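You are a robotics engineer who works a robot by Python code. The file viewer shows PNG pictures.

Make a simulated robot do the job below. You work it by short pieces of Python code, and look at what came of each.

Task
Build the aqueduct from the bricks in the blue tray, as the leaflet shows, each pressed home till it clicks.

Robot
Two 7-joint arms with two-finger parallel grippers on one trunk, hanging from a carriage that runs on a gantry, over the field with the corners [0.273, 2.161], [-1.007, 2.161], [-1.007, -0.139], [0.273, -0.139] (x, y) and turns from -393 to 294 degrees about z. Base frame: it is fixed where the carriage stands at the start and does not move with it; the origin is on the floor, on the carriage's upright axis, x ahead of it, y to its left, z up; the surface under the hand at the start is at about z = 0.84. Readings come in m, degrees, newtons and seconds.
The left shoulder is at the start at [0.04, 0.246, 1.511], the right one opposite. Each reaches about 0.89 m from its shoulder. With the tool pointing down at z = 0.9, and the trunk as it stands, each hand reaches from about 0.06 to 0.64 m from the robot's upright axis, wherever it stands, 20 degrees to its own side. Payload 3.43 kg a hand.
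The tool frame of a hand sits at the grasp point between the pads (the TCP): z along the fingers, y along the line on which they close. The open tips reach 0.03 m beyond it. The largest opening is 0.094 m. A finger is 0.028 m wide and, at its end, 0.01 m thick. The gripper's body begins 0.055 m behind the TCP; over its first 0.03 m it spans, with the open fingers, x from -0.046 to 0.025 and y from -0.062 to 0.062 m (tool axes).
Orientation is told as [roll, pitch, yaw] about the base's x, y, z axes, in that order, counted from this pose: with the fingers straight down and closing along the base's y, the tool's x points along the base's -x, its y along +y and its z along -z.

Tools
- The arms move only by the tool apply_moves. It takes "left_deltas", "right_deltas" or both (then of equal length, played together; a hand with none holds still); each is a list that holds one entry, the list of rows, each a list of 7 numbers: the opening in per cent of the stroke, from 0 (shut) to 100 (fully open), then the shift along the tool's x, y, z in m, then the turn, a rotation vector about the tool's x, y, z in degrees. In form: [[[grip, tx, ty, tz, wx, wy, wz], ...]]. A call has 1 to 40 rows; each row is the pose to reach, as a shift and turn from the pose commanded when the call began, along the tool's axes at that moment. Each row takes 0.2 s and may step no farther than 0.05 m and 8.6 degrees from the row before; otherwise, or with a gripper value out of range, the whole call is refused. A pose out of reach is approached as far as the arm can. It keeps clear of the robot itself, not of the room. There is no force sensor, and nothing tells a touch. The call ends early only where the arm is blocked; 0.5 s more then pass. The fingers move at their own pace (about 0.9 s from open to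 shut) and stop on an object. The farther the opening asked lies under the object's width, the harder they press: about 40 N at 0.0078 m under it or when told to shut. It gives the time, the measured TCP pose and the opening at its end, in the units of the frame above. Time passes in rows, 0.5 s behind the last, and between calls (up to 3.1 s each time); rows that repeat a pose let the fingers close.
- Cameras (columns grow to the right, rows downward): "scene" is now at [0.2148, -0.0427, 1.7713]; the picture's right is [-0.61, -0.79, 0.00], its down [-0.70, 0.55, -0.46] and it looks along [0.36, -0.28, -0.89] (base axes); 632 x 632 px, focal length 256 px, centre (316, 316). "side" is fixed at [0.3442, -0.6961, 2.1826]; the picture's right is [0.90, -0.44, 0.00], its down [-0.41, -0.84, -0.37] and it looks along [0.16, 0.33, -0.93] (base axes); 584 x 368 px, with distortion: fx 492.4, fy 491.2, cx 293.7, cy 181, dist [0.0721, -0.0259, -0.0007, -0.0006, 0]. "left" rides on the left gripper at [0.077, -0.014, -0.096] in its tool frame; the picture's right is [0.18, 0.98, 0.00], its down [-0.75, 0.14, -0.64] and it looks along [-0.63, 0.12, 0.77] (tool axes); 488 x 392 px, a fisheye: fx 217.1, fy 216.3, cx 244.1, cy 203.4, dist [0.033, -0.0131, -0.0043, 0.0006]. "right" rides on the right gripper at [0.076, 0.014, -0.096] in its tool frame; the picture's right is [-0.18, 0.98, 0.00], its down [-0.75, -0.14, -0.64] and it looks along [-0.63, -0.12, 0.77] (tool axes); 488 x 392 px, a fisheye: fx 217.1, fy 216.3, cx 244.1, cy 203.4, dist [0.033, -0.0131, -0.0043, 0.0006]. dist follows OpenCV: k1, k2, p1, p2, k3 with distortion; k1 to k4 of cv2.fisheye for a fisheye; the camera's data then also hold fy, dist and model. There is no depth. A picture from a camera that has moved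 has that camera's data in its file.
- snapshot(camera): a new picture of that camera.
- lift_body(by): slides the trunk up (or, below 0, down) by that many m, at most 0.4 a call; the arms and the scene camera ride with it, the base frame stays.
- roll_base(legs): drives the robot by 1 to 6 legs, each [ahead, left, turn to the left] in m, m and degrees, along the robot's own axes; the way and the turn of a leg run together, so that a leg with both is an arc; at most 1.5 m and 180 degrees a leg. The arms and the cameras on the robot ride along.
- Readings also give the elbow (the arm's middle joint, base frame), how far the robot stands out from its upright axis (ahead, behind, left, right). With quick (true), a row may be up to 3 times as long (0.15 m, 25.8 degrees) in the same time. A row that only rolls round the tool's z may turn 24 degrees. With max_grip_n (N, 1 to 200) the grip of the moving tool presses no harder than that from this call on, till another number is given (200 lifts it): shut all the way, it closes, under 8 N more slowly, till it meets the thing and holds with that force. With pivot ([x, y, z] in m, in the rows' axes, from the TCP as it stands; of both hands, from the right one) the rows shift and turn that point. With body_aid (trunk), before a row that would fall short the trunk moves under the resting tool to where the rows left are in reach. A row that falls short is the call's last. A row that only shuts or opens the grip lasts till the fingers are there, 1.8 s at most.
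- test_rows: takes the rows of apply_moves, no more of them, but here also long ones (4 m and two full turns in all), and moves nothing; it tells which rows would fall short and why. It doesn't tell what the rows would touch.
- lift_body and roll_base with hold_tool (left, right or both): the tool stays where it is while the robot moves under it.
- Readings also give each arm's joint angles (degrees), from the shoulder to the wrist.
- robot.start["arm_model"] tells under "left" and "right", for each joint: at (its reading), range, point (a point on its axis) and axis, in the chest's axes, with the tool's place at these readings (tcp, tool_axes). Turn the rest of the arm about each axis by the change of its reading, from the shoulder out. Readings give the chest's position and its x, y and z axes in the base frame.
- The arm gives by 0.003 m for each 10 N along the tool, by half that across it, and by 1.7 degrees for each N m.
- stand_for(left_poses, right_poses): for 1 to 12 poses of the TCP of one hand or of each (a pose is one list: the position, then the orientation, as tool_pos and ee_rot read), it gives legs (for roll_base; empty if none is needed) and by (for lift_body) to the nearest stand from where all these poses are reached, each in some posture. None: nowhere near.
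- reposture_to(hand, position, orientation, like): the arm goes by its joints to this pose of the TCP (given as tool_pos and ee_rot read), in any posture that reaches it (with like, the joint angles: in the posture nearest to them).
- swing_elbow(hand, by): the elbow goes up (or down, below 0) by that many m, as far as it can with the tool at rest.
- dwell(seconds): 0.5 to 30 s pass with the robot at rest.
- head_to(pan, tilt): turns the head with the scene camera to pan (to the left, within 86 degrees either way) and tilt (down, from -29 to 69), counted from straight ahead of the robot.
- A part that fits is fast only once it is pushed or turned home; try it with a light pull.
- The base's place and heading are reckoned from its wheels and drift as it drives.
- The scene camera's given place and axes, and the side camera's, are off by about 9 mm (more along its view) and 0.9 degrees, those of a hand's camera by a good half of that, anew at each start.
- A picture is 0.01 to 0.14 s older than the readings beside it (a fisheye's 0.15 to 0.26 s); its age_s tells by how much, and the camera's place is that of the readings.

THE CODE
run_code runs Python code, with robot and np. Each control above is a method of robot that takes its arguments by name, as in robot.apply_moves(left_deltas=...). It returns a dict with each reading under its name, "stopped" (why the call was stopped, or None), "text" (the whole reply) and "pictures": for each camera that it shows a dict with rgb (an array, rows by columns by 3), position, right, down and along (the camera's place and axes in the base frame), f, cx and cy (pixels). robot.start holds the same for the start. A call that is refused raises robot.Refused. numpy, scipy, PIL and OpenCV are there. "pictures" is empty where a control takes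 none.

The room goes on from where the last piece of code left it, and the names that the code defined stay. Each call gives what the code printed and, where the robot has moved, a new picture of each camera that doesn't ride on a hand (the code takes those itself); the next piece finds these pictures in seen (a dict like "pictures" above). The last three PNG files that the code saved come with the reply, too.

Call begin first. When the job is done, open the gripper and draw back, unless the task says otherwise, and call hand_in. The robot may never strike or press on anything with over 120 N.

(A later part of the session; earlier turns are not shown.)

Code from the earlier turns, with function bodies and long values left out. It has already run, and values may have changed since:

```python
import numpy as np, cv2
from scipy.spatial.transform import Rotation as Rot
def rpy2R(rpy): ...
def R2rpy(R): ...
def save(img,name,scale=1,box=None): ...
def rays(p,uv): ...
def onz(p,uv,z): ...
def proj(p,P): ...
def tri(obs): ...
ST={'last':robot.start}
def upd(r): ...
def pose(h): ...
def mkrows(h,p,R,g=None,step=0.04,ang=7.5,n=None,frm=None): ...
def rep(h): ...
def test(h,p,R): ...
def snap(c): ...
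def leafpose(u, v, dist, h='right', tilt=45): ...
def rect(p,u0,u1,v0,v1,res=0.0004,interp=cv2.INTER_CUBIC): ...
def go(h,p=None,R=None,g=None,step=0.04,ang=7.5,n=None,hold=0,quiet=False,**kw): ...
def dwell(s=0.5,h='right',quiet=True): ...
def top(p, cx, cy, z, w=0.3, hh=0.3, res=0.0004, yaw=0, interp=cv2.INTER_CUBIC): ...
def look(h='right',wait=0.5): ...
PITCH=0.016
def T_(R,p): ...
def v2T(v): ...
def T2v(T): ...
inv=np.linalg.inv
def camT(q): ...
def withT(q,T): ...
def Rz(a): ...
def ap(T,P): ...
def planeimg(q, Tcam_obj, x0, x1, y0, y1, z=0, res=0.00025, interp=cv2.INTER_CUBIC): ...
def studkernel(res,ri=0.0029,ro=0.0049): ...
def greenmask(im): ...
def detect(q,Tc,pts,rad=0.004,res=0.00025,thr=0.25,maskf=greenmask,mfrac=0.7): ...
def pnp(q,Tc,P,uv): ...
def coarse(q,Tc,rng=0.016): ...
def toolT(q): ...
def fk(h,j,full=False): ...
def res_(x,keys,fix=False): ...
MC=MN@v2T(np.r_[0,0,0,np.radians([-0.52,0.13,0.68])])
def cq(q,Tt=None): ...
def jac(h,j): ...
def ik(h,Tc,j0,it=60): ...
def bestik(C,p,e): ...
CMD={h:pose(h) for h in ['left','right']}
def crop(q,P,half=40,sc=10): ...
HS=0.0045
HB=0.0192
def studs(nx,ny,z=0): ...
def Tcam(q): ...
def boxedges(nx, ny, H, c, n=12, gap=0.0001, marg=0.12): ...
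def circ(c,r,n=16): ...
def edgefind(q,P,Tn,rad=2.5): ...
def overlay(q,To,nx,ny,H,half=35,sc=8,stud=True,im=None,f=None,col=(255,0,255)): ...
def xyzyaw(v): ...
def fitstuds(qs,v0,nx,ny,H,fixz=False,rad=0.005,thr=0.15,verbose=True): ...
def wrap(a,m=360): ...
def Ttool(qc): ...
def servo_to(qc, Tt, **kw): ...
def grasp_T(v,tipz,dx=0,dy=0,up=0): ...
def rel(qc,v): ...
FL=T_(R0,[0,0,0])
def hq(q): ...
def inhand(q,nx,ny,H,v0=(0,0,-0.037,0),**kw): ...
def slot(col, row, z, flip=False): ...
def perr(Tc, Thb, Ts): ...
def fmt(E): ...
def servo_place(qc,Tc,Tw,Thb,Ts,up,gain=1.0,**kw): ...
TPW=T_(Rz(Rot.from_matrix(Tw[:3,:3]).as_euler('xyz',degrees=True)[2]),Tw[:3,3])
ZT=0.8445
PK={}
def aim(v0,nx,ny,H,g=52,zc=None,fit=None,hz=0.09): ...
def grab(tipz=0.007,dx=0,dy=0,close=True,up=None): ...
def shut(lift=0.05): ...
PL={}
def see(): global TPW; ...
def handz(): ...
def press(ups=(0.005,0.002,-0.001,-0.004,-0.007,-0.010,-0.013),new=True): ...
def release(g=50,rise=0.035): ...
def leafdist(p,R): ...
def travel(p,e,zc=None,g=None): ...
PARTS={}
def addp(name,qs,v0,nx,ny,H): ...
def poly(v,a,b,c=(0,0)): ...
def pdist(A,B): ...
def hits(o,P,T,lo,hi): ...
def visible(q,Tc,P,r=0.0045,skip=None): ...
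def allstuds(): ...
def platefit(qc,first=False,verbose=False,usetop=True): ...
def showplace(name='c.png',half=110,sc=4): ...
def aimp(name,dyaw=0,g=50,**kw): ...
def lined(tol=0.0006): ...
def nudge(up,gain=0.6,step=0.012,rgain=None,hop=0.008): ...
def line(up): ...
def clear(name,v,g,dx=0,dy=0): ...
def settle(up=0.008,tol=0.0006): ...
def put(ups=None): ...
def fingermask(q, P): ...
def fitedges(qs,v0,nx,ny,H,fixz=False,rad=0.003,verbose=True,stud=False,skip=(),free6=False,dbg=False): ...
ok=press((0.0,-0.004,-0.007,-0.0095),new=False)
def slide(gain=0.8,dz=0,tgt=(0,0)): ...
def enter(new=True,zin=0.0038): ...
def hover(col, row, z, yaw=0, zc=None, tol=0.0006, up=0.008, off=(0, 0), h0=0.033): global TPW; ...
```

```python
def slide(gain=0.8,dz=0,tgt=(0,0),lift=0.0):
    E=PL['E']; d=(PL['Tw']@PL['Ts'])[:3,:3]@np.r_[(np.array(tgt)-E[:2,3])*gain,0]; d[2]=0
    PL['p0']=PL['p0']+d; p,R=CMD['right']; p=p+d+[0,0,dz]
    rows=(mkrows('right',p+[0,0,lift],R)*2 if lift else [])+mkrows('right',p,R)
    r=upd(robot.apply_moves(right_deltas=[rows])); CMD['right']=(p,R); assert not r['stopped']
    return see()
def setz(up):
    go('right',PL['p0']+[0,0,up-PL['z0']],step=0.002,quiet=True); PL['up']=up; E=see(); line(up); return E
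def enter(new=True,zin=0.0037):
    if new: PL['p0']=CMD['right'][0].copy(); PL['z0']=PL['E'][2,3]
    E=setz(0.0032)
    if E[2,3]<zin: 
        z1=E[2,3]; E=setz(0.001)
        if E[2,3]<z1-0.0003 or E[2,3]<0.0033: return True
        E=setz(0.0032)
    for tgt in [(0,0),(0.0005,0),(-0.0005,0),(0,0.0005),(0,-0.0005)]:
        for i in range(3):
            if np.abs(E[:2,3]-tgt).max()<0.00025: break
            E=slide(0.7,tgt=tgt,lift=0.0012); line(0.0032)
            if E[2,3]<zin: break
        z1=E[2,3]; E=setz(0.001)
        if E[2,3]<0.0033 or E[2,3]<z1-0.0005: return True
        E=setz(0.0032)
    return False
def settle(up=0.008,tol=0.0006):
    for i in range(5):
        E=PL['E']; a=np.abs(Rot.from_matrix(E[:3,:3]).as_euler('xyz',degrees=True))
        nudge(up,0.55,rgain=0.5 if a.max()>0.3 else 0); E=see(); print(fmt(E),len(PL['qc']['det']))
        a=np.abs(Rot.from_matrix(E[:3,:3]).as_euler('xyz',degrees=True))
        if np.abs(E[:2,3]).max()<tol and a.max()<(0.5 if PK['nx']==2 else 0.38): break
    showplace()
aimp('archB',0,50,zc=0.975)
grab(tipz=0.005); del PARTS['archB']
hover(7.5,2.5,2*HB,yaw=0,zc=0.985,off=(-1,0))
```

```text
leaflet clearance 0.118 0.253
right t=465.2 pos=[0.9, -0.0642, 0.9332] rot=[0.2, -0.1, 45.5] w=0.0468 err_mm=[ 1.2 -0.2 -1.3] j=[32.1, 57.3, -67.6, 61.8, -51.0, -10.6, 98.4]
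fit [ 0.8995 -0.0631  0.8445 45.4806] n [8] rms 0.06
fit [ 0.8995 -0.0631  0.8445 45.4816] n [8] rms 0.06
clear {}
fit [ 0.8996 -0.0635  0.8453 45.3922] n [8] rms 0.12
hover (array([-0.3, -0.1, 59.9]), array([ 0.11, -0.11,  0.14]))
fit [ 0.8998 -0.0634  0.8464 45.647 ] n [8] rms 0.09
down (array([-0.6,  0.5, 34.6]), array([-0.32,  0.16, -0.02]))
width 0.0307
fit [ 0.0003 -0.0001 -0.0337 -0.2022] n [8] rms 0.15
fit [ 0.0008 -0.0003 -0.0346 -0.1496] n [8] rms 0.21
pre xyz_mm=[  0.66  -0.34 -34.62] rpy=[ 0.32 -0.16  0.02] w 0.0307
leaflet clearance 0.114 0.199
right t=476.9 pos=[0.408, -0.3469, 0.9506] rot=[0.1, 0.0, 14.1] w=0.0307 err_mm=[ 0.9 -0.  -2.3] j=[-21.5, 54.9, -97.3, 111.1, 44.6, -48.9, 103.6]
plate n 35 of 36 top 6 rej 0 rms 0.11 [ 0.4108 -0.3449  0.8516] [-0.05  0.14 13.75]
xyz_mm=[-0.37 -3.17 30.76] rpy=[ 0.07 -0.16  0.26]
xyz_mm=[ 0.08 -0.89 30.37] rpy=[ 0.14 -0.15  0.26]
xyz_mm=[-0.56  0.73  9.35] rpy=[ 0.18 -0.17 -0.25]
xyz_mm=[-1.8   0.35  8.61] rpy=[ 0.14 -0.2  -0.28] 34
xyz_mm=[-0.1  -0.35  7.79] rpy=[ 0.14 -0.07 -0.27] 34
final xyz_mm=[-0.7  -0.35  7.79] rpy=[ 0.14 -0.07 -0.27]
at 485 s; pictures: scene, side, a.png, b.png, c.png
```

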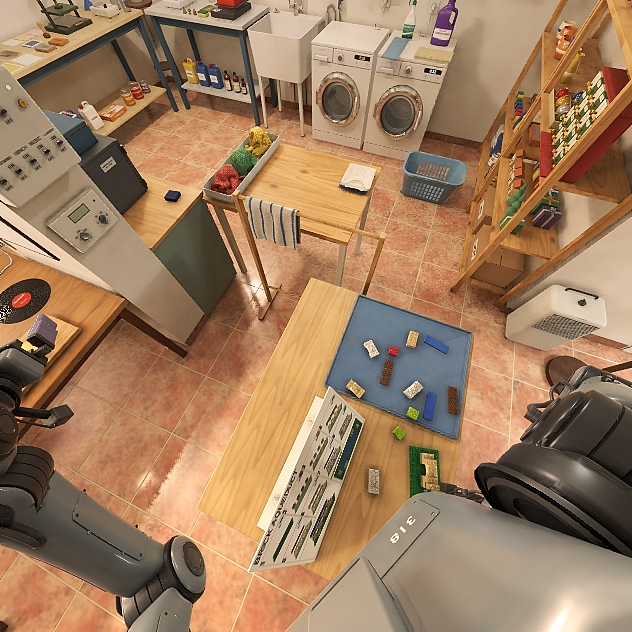

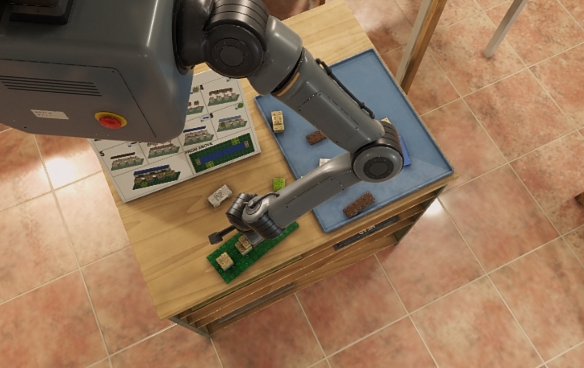

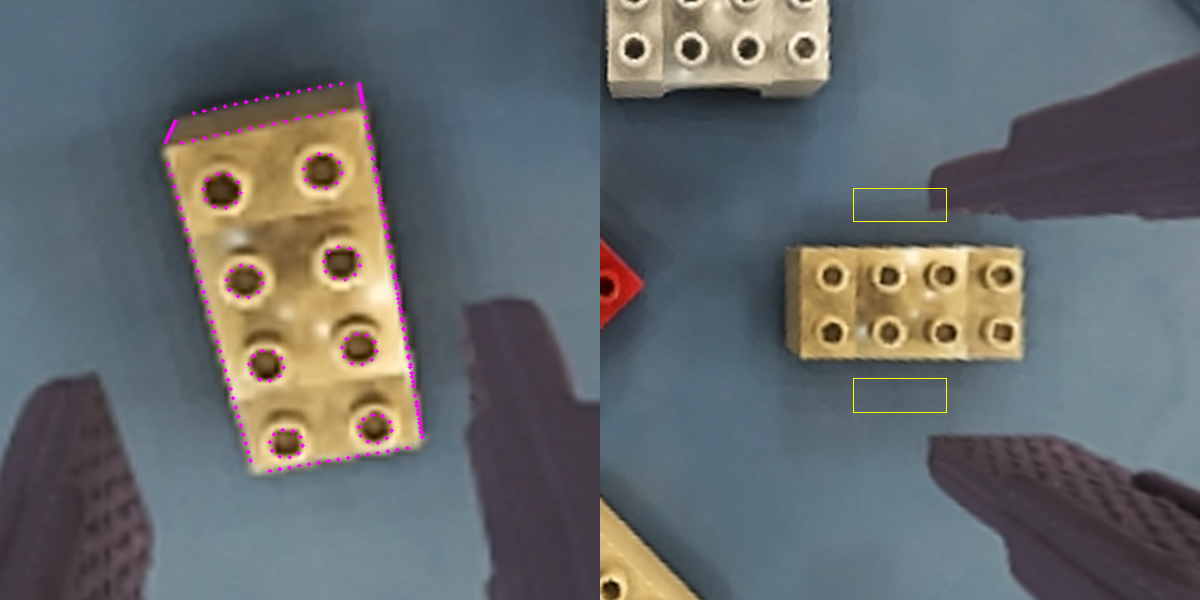

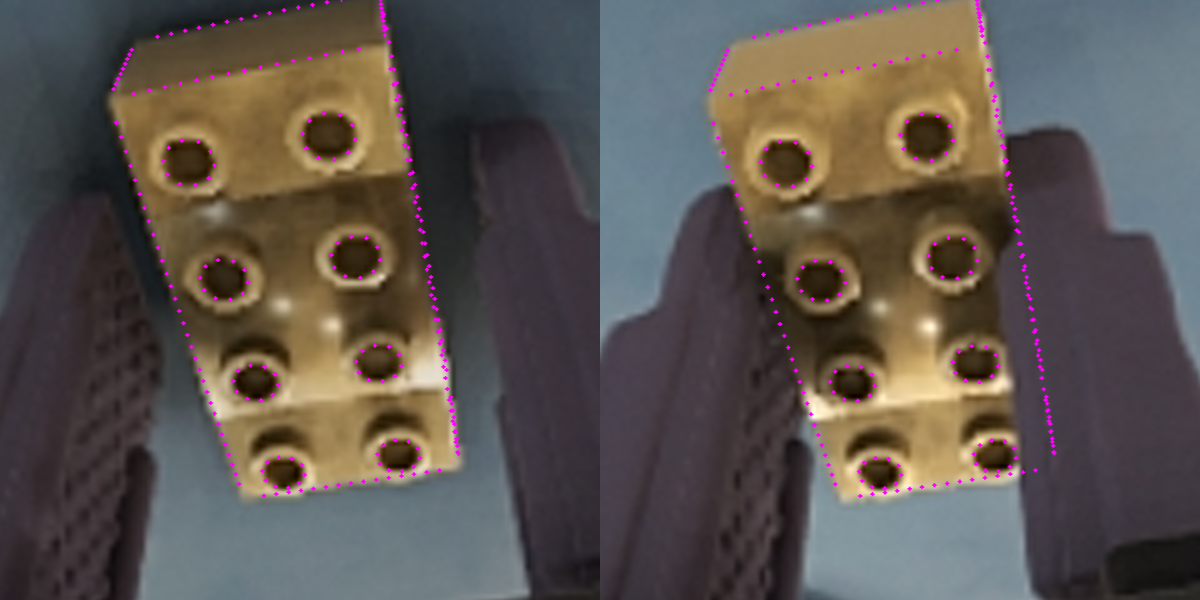

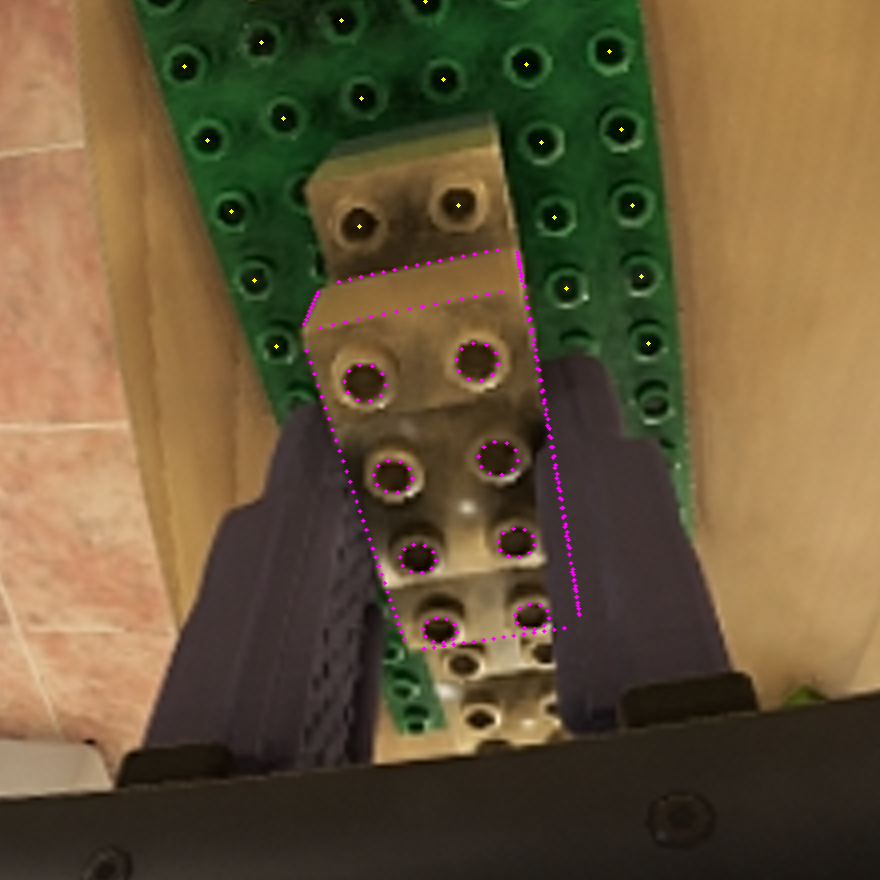

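```python
def rehand(w=0.7):
    v=handz(); T=PK['Thb']; v0=np.r_[T[:3,3],Rot.from_matrix(T[:3,:3]).as_euler('xyz',degrees=True)[2]]
    v=w*v+(1-w)*v0; print('in hand',np.round(v0*[1e3,1e3,1e3,1],2),'->',np.round(v*[1e3,1e3,1e3,1],2)); PK['Thb']=xyzyaw(v); PL['E']=perr(PL['Tc'],PK['Thb'],PL['Ts']); print(fmt(PL['E']))
rehand()
if put():
    v=PARTS['archC'][0]
    for dx in (0,0.006,0.01): print(dx,clear('archC',v,42,dx))
    for y in (70.7,250.7): print(y,leafdist(np.array([v[0],v[1],0.88]),rpy2R([0,0,y])),leafdist(np.array([v[0],v[1],0.98]),rpy2R([0,0,y])))
```

```text
in hand [  0.74  -0.24 -34.62  -0.07] -> [  0.43  -0.25 -34.19  -0.07]
xyz_mm=[-1.01 -0.35  8.23] rpy=[ 0.14 -0.07 -0.27]
cmd   3.2 F~   3N xyz_mm=[-0.79 -0.63  4.18] rpy=[ 0.12 -0.16 -0.32]
cmd   3.2 F~   4N xyz_mm=[0.14 0.16 4.41] rpy=[ 0.06 -0.07 -0.2 ]
cmd   1.0 F~   7N xyz_mm=[-0.07 -0.24  3.11] rpy=[ 0.14 -0.01  0.04]
cmd  -1.0 F~   8N xyz_mm=[-0.06 -0.27  1.42] rpy=[ 0.17 -0.15  0.  ] hand [  0.35  -0.25 -34.07  -0.07]
cmd  -4.0 F~  14N xyz_mm=[-0.08 -0.27  0.23] rpy=[ 0.07 -0.03  0.  ] hand [  0.36  -0.26 -34.09  -0.06]
cmd  -7.0 F~  24N xyz_mm=[-0.09 -0.31  0.09] rpy=[ 0.    0.09 -0.03] hand [  0.35  -0.25 -34.09  -0.06]
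cmd  -9.5 F~  32N xyz_mm=[-0.07 -0.31  0.07] rpy=[ 0.11  0.1  -0.05] hand [  0.4   -0.23 -34.1   -0.05]
plate n 47 of 56 top 10 rej 0 rms 0.16 [ 0.4107 -0.3441  0.8514] [-0.15 -0.16 13.43]
fit [-0.0001 -0.0002  0.0003  0.0354] n [8] rms 0.07
fit [ 0.0001 -0.0002  0.      0.0412] n [8] rms 0.08
0 {'rim1': -5.4}
0.006 {'rim1': -3.4}
0.01 {'rim1': -2.1}
70.7 0.015412766064259042 0.028527501499991566
250.7 0.0041490497320489025 0.027171061860933782
at 497 s; pictures: scene, side, d.png
```

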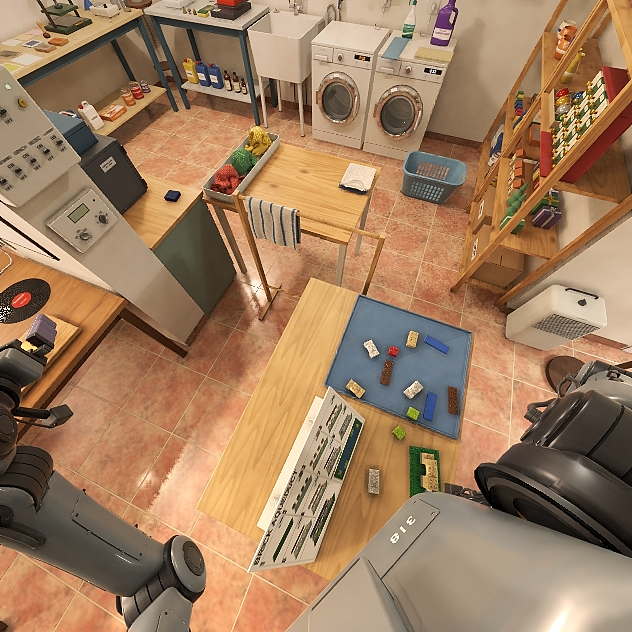

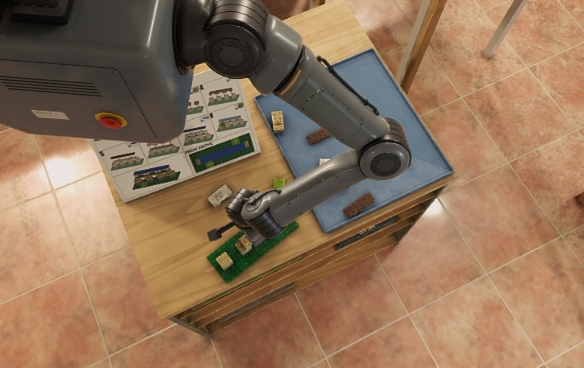

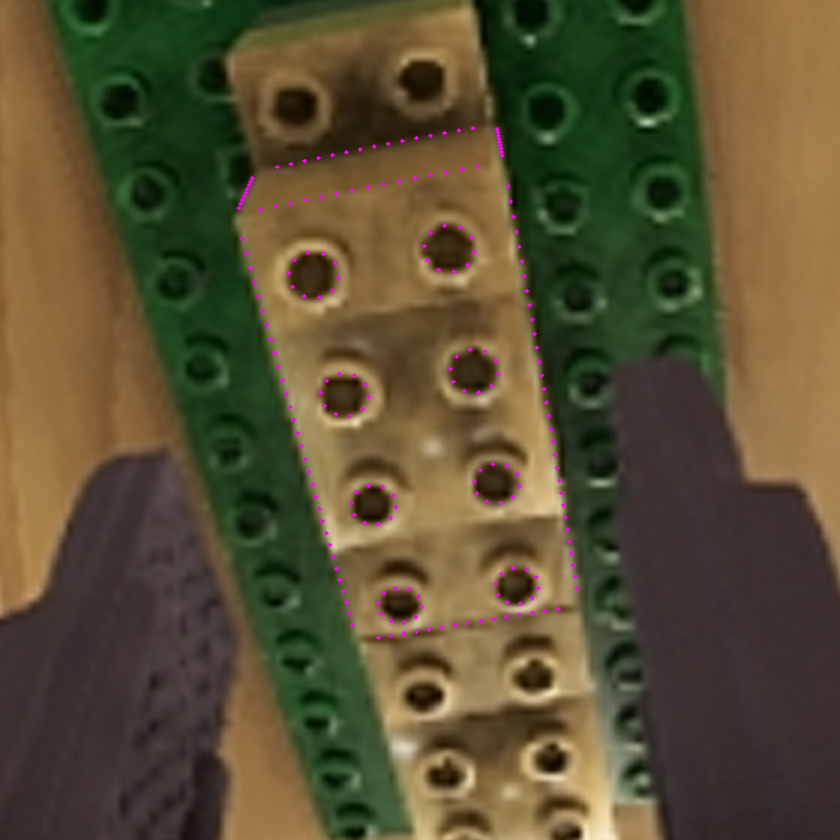

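```python
def gT(v,rz,pitch,tipz,dx=0,up=0):
    T=xyzyaw(v); R=rpy2R([0,pitch,v[3]+rz]); tip=ap(T@T_(Rz(rz),[0,0,0]),[dx,0,tipz+up])
    return T_(R,tip-0.03*R[:,2])
v=PARTS['archC'][0].copy(); v[2]=ZT
for up in (0,0.05): T=gT(v,90,-20,0.008,-0.003,up); print(T[:3,3],leafdist(T[:3,3],T[:3,:3]))
travel([0.74,-0.2,0.99],[0,0,110],g=82)
T=gT(v,90,-20,0.008,-0.003,0.06)
travel([0.74,-0.07,0.97],[0,-20,160.7])
travel(T[:3,3],[0,-20,160.7],zc=0.94)
q=cq(look()); v=fitstuds([q],v,4,2,HB,rad=0.007); 
save(np.hstack([overlay(q,xyzyaw(v),4,2,HB,100,4),cv2.resize(q['rgb'],(996,800))]),'a.png')
```

```text
[ 0.64587325 -0.04237067  0.88069078] 0.055855778126991065
[ 0.64587325 -0.04237067  0.93069078] 0.053689457098006266
leaflet clearance 0.149 0.184
right t=500.4 pos=[0.7404, -0.2007, 0.9892] rot=[0.2, -0.2, 110.1] w=0.0766 err_mm=[ 0.4 -0.7 -0.8] j=[13.8, 83.7, -76.2, 110.0, -30.2, -23.3, 51.0]
leaflet clearance 0.141 0.13
right t=502.4 pos=[0.7407, -0.0698, 0.9691] rot=[0.0, -19.9, 160.9] w=0.0766 err_mm=[ 0.7  0.2 -0.9] j=[30.6, 68.1, -77.6, 90.2, -44.8, 1.0, 0.4]
leaflet clearance 0.051 0.053
right t=503.5 pos=[0.6456, -0.0442, 0.9405] rot=[-0.1, -19.7, 160.7] w=0.0766 err_mm=[-0.3 -1.8 -0.2] j=[26.4, 60.5, -78.5, 95.5, -40.7, -10.6, 6.3]
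fit [ 0.6326 -0.0373  0.8447 70.3885] n [8] rms 0.07
at 504 s; pictures: scene, side, a.png
```

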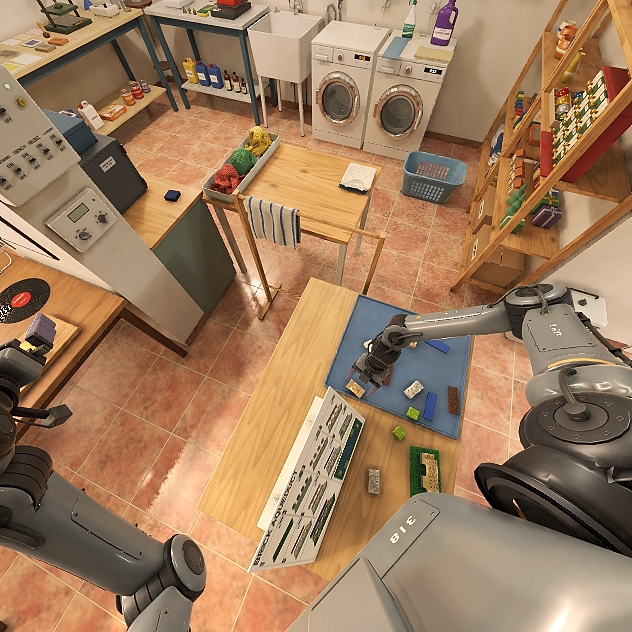

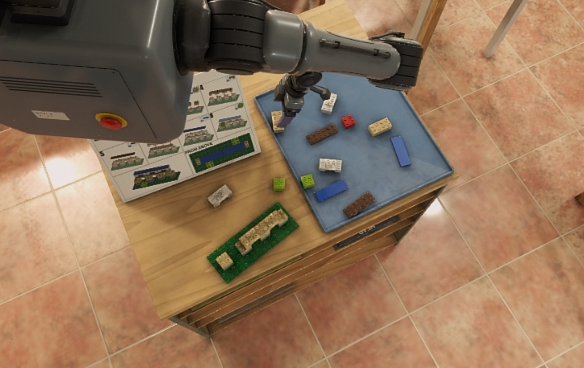

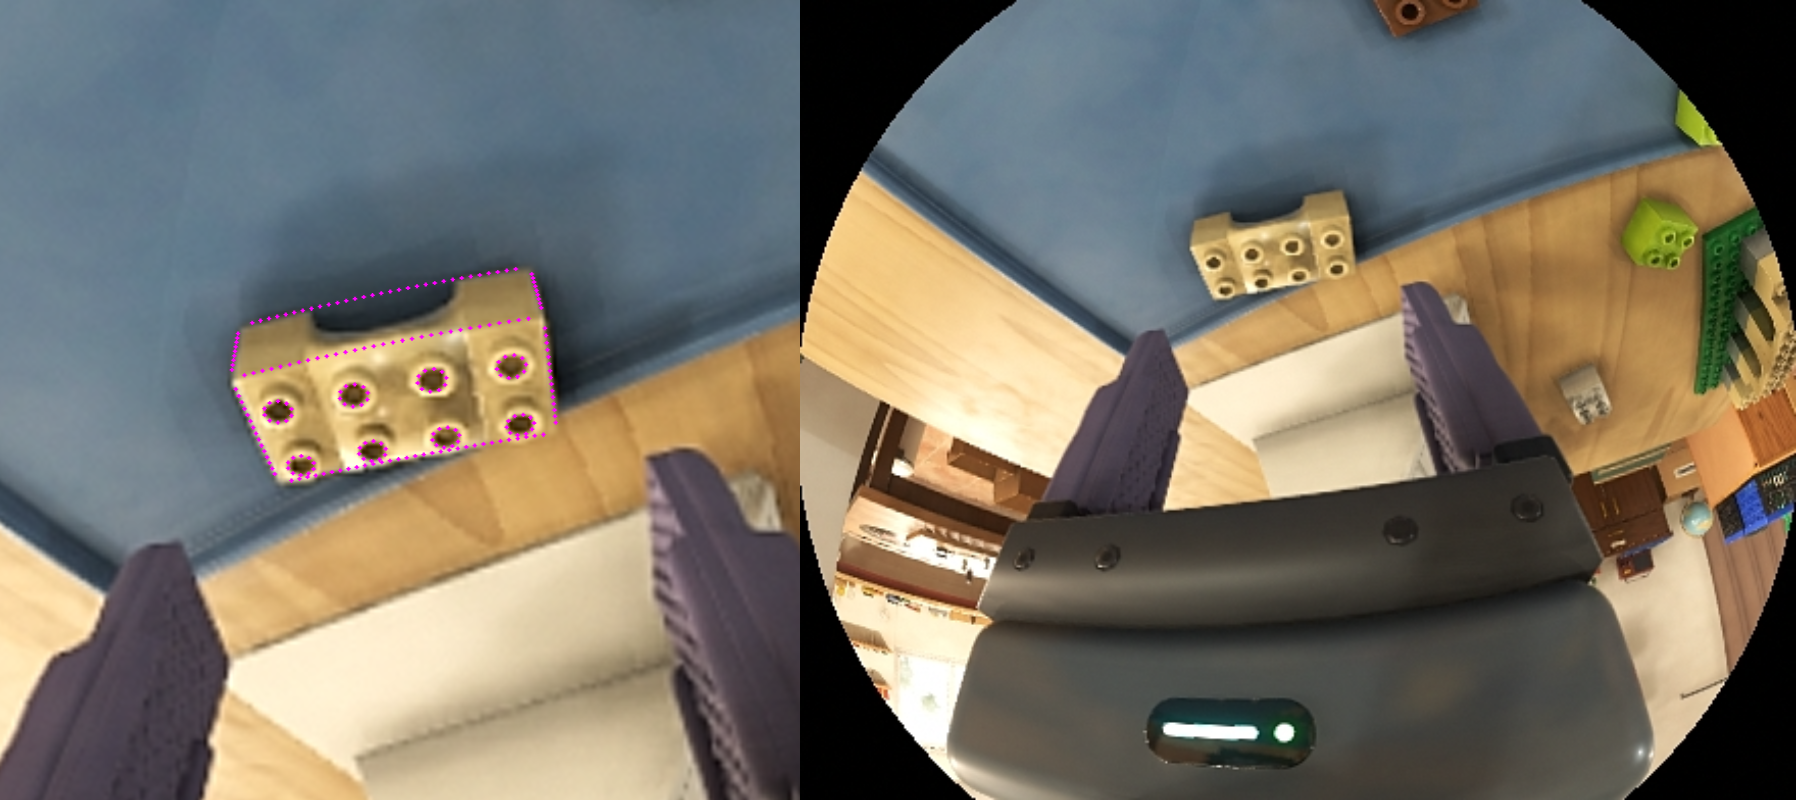

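```python
servo_to(q,gT(v,90,-20,0.008,-0.002,0.024),step=0.015)
q=cq(look()); v=fitstuds([q],v,4,2,HB)
servo_to(q,gT(v,90,-20,0.008,-0.002,0),step=0.008)
q=cq(look()); v=fitstuds([q],v,4,2,HB); d=Ttool(q)[:3,3]-gT(v,90,-20,0.008,-0.002,0)[:3,3]; print(d); a=overlay(q,xyzyaw(v),4,2,HB,100,3)
assert np.abs(d).max()<0.0025
Ttb=inv(Ttool(q))@xyzyaw(v)
go('right',g=0,hold=3); assert 0.058<ST['last']['right_width']<0.066
go('right',CMD['right'][0]+[0.004,0,0.03],step=0.01); go('right',CMD['right'][0]+[0.03,0,0.04])
Tt=xyzyaw([0.89,-0.07,ZT+0.015,45])@inv(Ttb)
travel(Tt[:3,3],R2rpy(Tt[:3,:3]),zc=0.95)
q=cq(look()); Tb=Ttool(q)@Ttb; vb=fitstuds([q],np.r_[Tb[:3,3],45],4,2,HB); print(Tb[:3,3]); b=overlay(q,xyzyaw(vb),4,2,HB,100,3)
go('right',CMD['right'][0]+[0,0,ZT-0.0003-(vb[2]+Tb[2,3])/2],step=0.004)
go('right',g=85,hold=3); go('right',CMD['right'][0]+[0,0,0.05],step=0.015)
save(np.hstack([a,b]),'b.png')
PARTS['archC']=(np.r_[vb[:2],ZT,vb[3]],4,2,HB)
aimp('archC',0,50)
```

```text
right t=505.1 pos=[0.6462, -0.0406, 0.9049] rot=[0.0, -19.9, 160.8] w=0.0766 err_mm=[ 1.5 -1.7 -0.6] j=[25.5, 55.8, -79.2, 87.8, -38.6, -9.0, 3.1]
fit [ 0.6322 -0.0373  0.8439 70.6021] n [8] rms 0.1
right t=506.8 pos=[0.6434, -0.0409, 0.8778] rot=[0.0, -20.4, 160.4] w=0.0766 err_mm=[-0.  -1.4 -2.9] j=[25.6, 52.3, -81.9, 81.5, -35.7, -6.4, 1.5]
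fit [ 0.6325 -0.0372  0.8438 70.795 ] n [8] rms 0.08
[-0.00067374 -0.00026092 -0.00057382]
right t=508.6 pos=[0.6434, -0.041, 0.878] rot=[0.0, -20.3, 160.4] w=0.063 err_mm=[-0.  -1.5 -2.7] j=[25.5, 52.4, -81.8, 81.6, -35.7, -6.4, 1.5]
right t=509.7 pos=[0.6475, -0.0397, 0.9096] rot=[0.0, -20.3, 160.3] w=0.063 err_mm=[ 0.1 -0.2 -1.1] j=[26.4, 56.4, -80.6, 88.1, -38.1, -8.0, 3.9]
right t=510.6 pos=[0.6782, -0.0406, 0.9506] rot=[0.0, -20.4, 160.4] w=0.063 err_mm=[ 0.8 -1.1 -0.1] j=[29.0, 62.2, -78.4, 93.0, -42.6, -6.0, 5.4]
leaflet clearance 0.074 0.284
right t=513.1 pos=[0.9004, -0.079, 0.8926] rot=[-0.3, -20.3, 134.8] w=0.063 err_mm=[ 2.5 -0.4 -2.5] j=[34.3, 48.8, -78.5, 34.2, -42.9, 26.3, -0.9]
fit [ 0.8928 -0.0703  0.8576 44.8207] n [8] rms 0.12
[ 0.8929018  -0.07023273  0.85759432]
right t=514.7 pos=[0.8979, -0.0783, 0.8815] rot=[-0.2, -20.4, 134.7] w=0.063 err_mm=[-0.   0.3 -0.2] j=[34.8, 45.2, -81.0, 28.2, -41.7, 29.3, -1.3]
right t=516.2 pos=[0.8992, -0.0784, 0.881] rot=[-0.2, -20.3, 134.7] w=0.08 err_mm=[ 1.3  0.2 -0.7] j=[34.9, 45.0, -81.4, 27.6, -41.7, 29.7, -1.4]
right t=517.5 pos=[0.8993, -0.0798, 0.9309] rot=[-0.2, -20.3, 134.7] w=0.08 err_mm=[ 1.4 -1.2 -0.8] j=[31.6, 58.3, -72.0, 51.0, -45.2, 19.3, 2.5]
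leaflet clearance 0.252 0.248
right t=521.7 pos=[0.8927, -0.0716, 0.9342] rot=[0.1, 0.1, 44.9] w=0.0466 err_mm=[-0.1 -1.3 -0.3] j=[23.4, 56.4, -53.5, 62.8, -53.7, -16.1, 94.2]
fit [ 0.8916 -0.0708  0.8445 44.7202] n [8] rms 0.11
fit [ 0.8912 -0.071   0.8455 44.7181] n [8] rms 0.06
clear {}
at 522 s; pictures: scene, side, b.png, a.png
```

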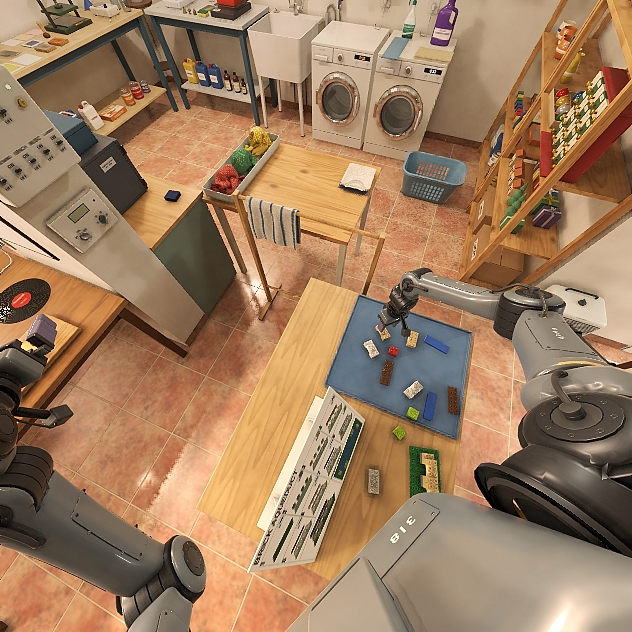

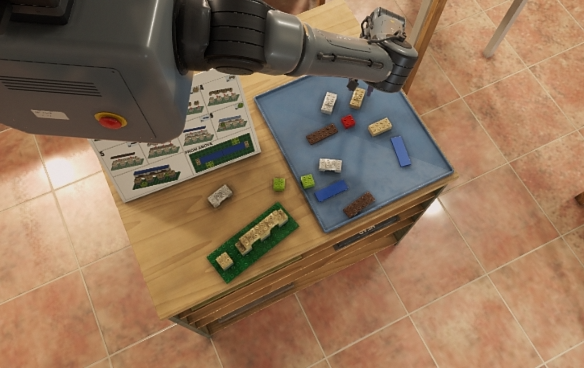

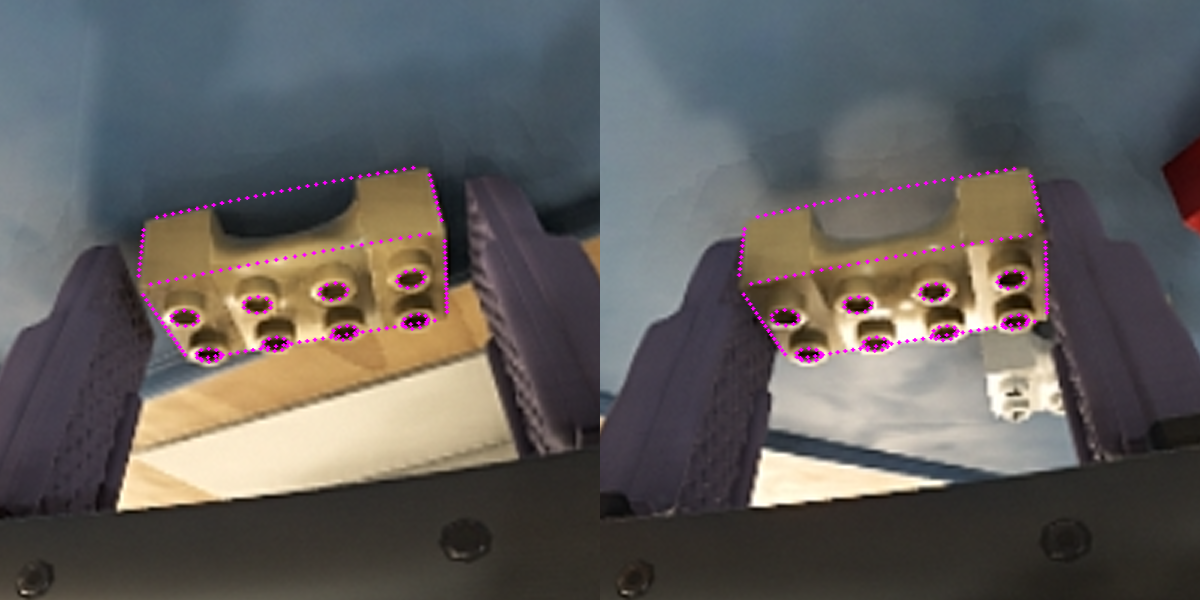

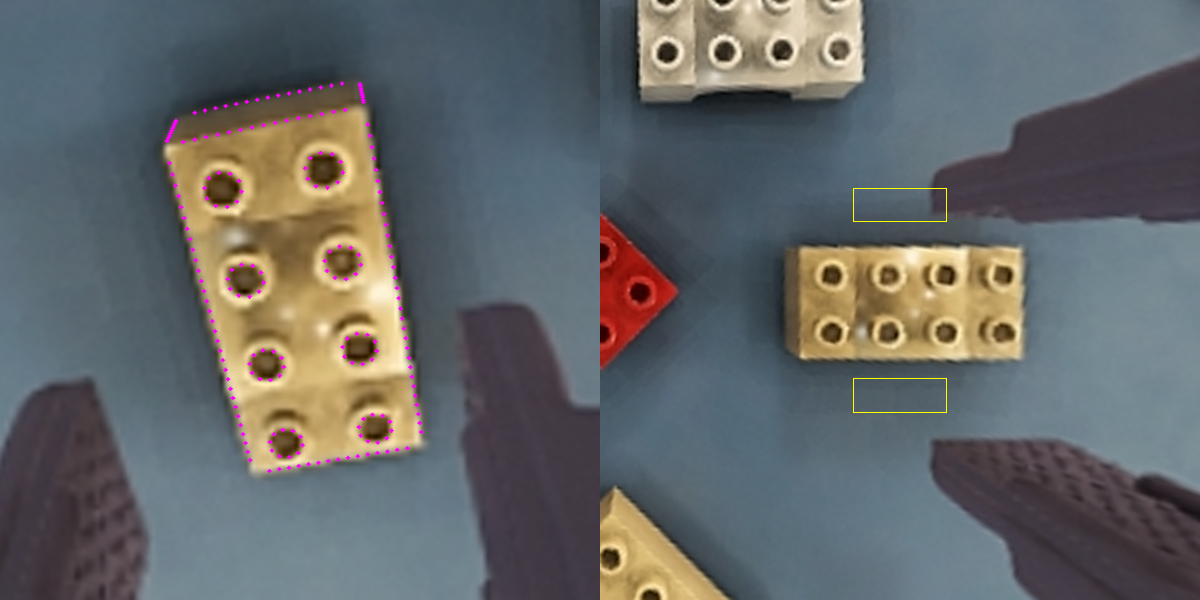

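```python
grab(tipz=0.005); del PARTS['archC']
hover(3.5,2.5,2*HB,yaw=180,zc=0.985,off=(1,0))
rehand(0.5)
assert np.abs(PL['E'][:2,3]).max()<0.0018
print(put())
```

```text
fit [ 0.8913 -0.0699  0.8449 44.8118] n [8] rms 0.1
hover (array([ 0.5,  0.7, 58.9]), array([ 0.16, -0.09,  0.13]))
fit [ 0.8909 -0.0709  0.8452 44.7018] n [8] rms 0.1
down (array([-0.6, -0.3, 35.5]), array([-0.28,  0.18, -0.29]))
width 0.0309
fit [ 0.0004 -0.0001 -0.035  -0.3121] n [8] rms 0.15
fit [ 0.0007 -0.0002 -0.0355 -0.292 ] n [8] rms 0.17
pre xyz_mm=[  0.74   0.52 -35.53] rpy=[ 0.28 -0.18  0.29] w 0.0309
leaflet clearance 0.108 0.216
right t=534.3 pos=[0.3468, -0.3638, 0.9521] rot=[-0.1, 0.1, -166.1] w=0.0309 err_mm=[ 0.3 -3.  -1.7] j=[-19.7, 44.8, -108.3, 105.2, 58.2, -51.3, -80.6]
plate n 33 of 33 top 9 rej 0 rms 0.13 [ 0.4107 -0.3443  0.852 ] [-0.06 -0.24 13.48]
xyz_mm=[ 0.56  3.85 32.05] rpy=[-0.21 -0.13  0.26]
xyz_mm=[-0.57 -0.43 28.34] rpy=[ 0.29 -0.01  0.27]
xyz_mm=[-0.15 -0.74 10.37] rpy=[-0.16 -0.14 -0.22]
xyz_mm=[ 0.94 -0.94  8.3 ] rpy=[-0.22 -0.09 -0.25] 30
xyz_mm=[0.96 0.25 7.38] rpy=[-0.17 -0.1  -0.23] 30
xyz_mm=[ 0.78 -0.55  8.06] rpy=[-0.2  -0.11 -0.24] 30
xyz_mm=[0.01 0.21 8.27] rpy=[-0.21 -0.12 -0.24] 31
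final xyz_mm=[0.61 0.21 8.27] rpy=[-0.21 -0.12 -0.24]
in hand [  0.71  -0.19 -35.53  -0.15] -> [  0.35  -0.26 -35.11  -0.14]
xyz_mm=[0.25 0.14 8.68] rpy=[-0.21 -0.12 -0.23]
cmd   3.2 F~   6N xyz_mm=[0.18 0.55 4.88] rpy=[-0.33 -0.03 -0.2 ]
cmd   3.2 F~   4N xyz_mm=[-0.4  -0.11  4.28] rpy=[-0.18 -0.09 -0.04]
cmd   3.2 F~   3N xyz_mm=[-0.42 -0.09  4.18] rpy=[-0.2 -0.1  0. ]
cmd   3.2 F~   3N xyz_mm=[-0.41 -0.1   4.16] rpy=[-0.19 -0.12 -0.01]
cmd   1.0 F~   9N xyz_mm=[-0.42 -0.08  3.63] rpy=[-0.26 -0.23 -0.02]
cmd  -1.0 F~  13N xyz_mm=[-0.41 -0.12  3.  ] rpy=[-0.37 -0.27 -0.08] hand [  0.06  -0.35 -34.77  -0.12]
cmd  -4.0 F~  16N xyz_mm=[-0.41 -0.12  0.71] rpy=[-0.36 -0.11 -0.09] hand [  0.11  -0.3  -34.78  -0.14]
cmd  -7.0 F~  26N xyz_mm=[-0.4  -0.12  0.7 ] rpy=[-0.37 -0.09 -0.1 ] hand [  0.07  -0.35 -34.79  -0.15]
cmd  -9.5 F~  34N xyz_mm=[-0.4  -0.11  0.68] rpy=[-0.36 -0.1  -0.1 ] hand [  0.14  -0.35 -34.86  -0.1 ]
plate n 37 of 46 top 10 rej 1 rms 0.12 [ 0.4094 -0.3442  0.8516] [ 0.07 -0.21 13.29]
fit [-0.0005 -0.      0.0011 -0.1631] n [8] rms 0.1
fit [ 0.     -0.0002  0.     -0.1494] n [8] rms 0.16
True
at 560 s; pictures: scene, side, b.png, c.png, d.png
```

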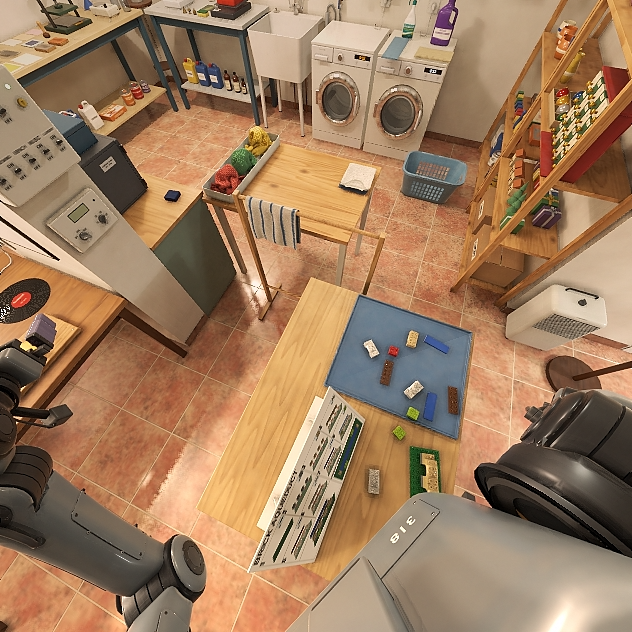

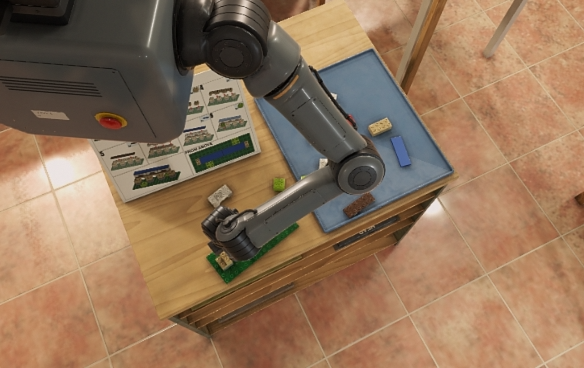

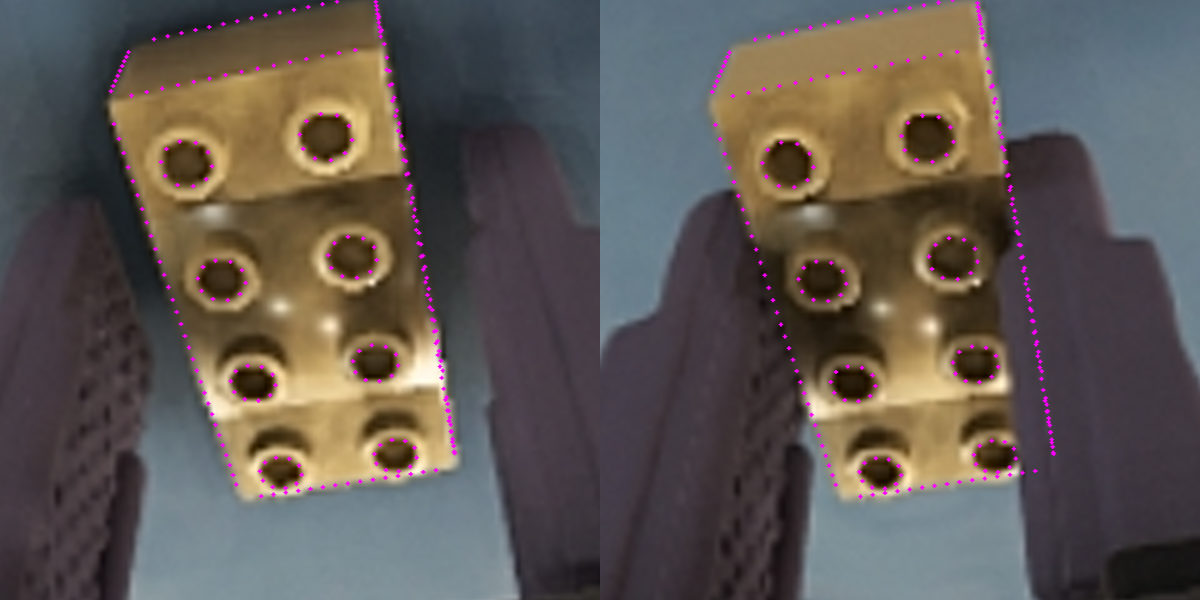

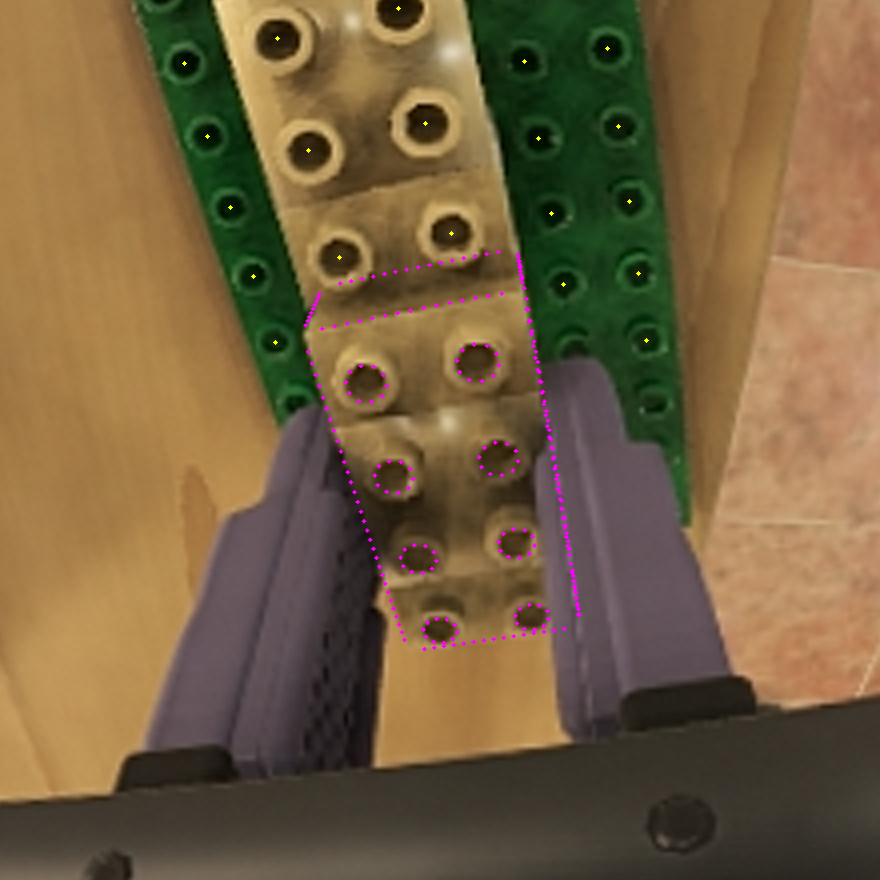

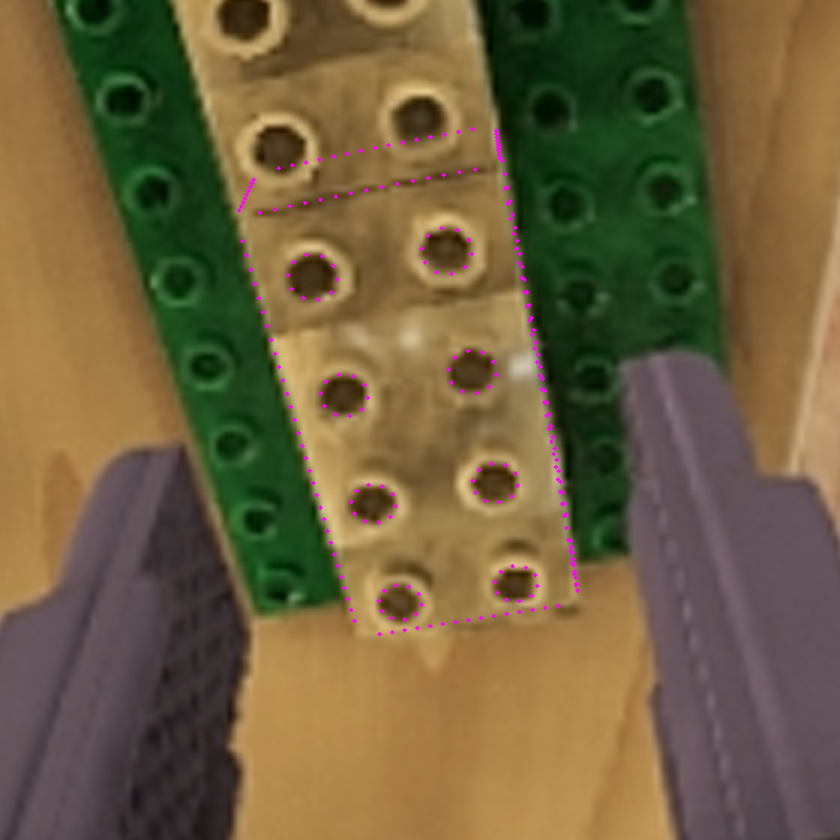

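```python
def sideview(xs,dist=0.18,zc=0.945,pitch=-60,side=-1):
    out=[]; yawp=Rot.from_matrix(TPW[:3,:3]).as_euler('xyz',degrees=True)[2]
    e=[0,pitch,yawp+90]; R=rpy2R(e)
    for i,x in enumerate(xs):
        c=ap(TPW,[x,-dist,0]); c[2]=zc; p=c-R@MC[:3,3]
        if i==0:
            travel([p[0],p[1]-0.01,max(1.0,p[2]+0.02)],[0,0,e[2]],g=100)
            t=test('right',p+[0,-0.01,0.03],e); assert 'every' in t,t
            go('right',p+[0,-0.01,0.03],e,quiet=True)
        t=test('right',p,e); assert 'every' in t,t
        go('right',p,e); out.append(cq(look()))
    return out
def elev(q,x0=-0.13,x1=0.13,z0=-0.015,z1=0.1,y=-0.0159,res=0.0002,lines=()):
    Tc,Tw=platefit(q,verbose=True); us=np.arange(x0,x1,res); vs=np.arange(z1,z0,-res); U,V=np.meshgrid(us,vs)
    m=proj(withT(q,Tc),np.stack([U,np.full_like(U,y),V-HS],-1).reshape(-1,3)).reshape(*U.shape,2).astype(np.float32)
    im=cv2.remap(q['rgb'],m[...,0],m[...,1],cv2.INTER_CUBIC)
    for z in lines:
        r=int(round((z1-z)/res))
        for c in range(0,im.shape[1],40): im[r,c:c+3]=(255,0,255)
    return im
SV=sideview([-0.05,0.05])
save(np.vstack([elev(q,z1=0.07,lines=(0,HB,2*HB,3*HB)) for q in SV]),'a.png'); save(SV[0]['rgb'][::-1,::-1].copy(),'b.png',2)
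```

```text
leaflet clearance 0.233 0.287
right t=563.9 pos=[0.3932, -0.4205, 0.9981] rot=[-0.1, -0.1, 103.5] w=0.0938 err_mm=[ 0.9 -2.3 -1.9] j=[-32.5, 57.1, -99.8, 112.2, 59.3, -40.7, 5.4]
right t=566.6 pos=[0.3936, -0.4096, 0.9593] rot=[0.0, -60.2, 103.5] w=0.0938 err_mm=[ 1.3 -1.4 -0. ] j=[-47.1, 34.9, -75.0, 52.9, 71.1, 46.3, 39.2]
right t=568.1 pos=[0.4897, -0.3855, 0.9582] rot=[0.1, -60.1, 103.5] w=0.0938 err_mm=[ 0.1 -0.7 -1.1] j=[-43.0, 46.6, -74.0, 61.2, 67.7, 44.1, 43.7]
plate n 41 of 74 top 8 rej 2 rms 0.17 [ 0.411  -0.3456  0.8515] [-0.21  0.15 13.7 ]
plate n 45 of 71 top 9 rej 3 rms 0.15 [ 0.4104 -0.3463  0.8516] [-0.32 -0.02 13.35]
at 569 s; pictures: scene, side, a.png, b.png
```

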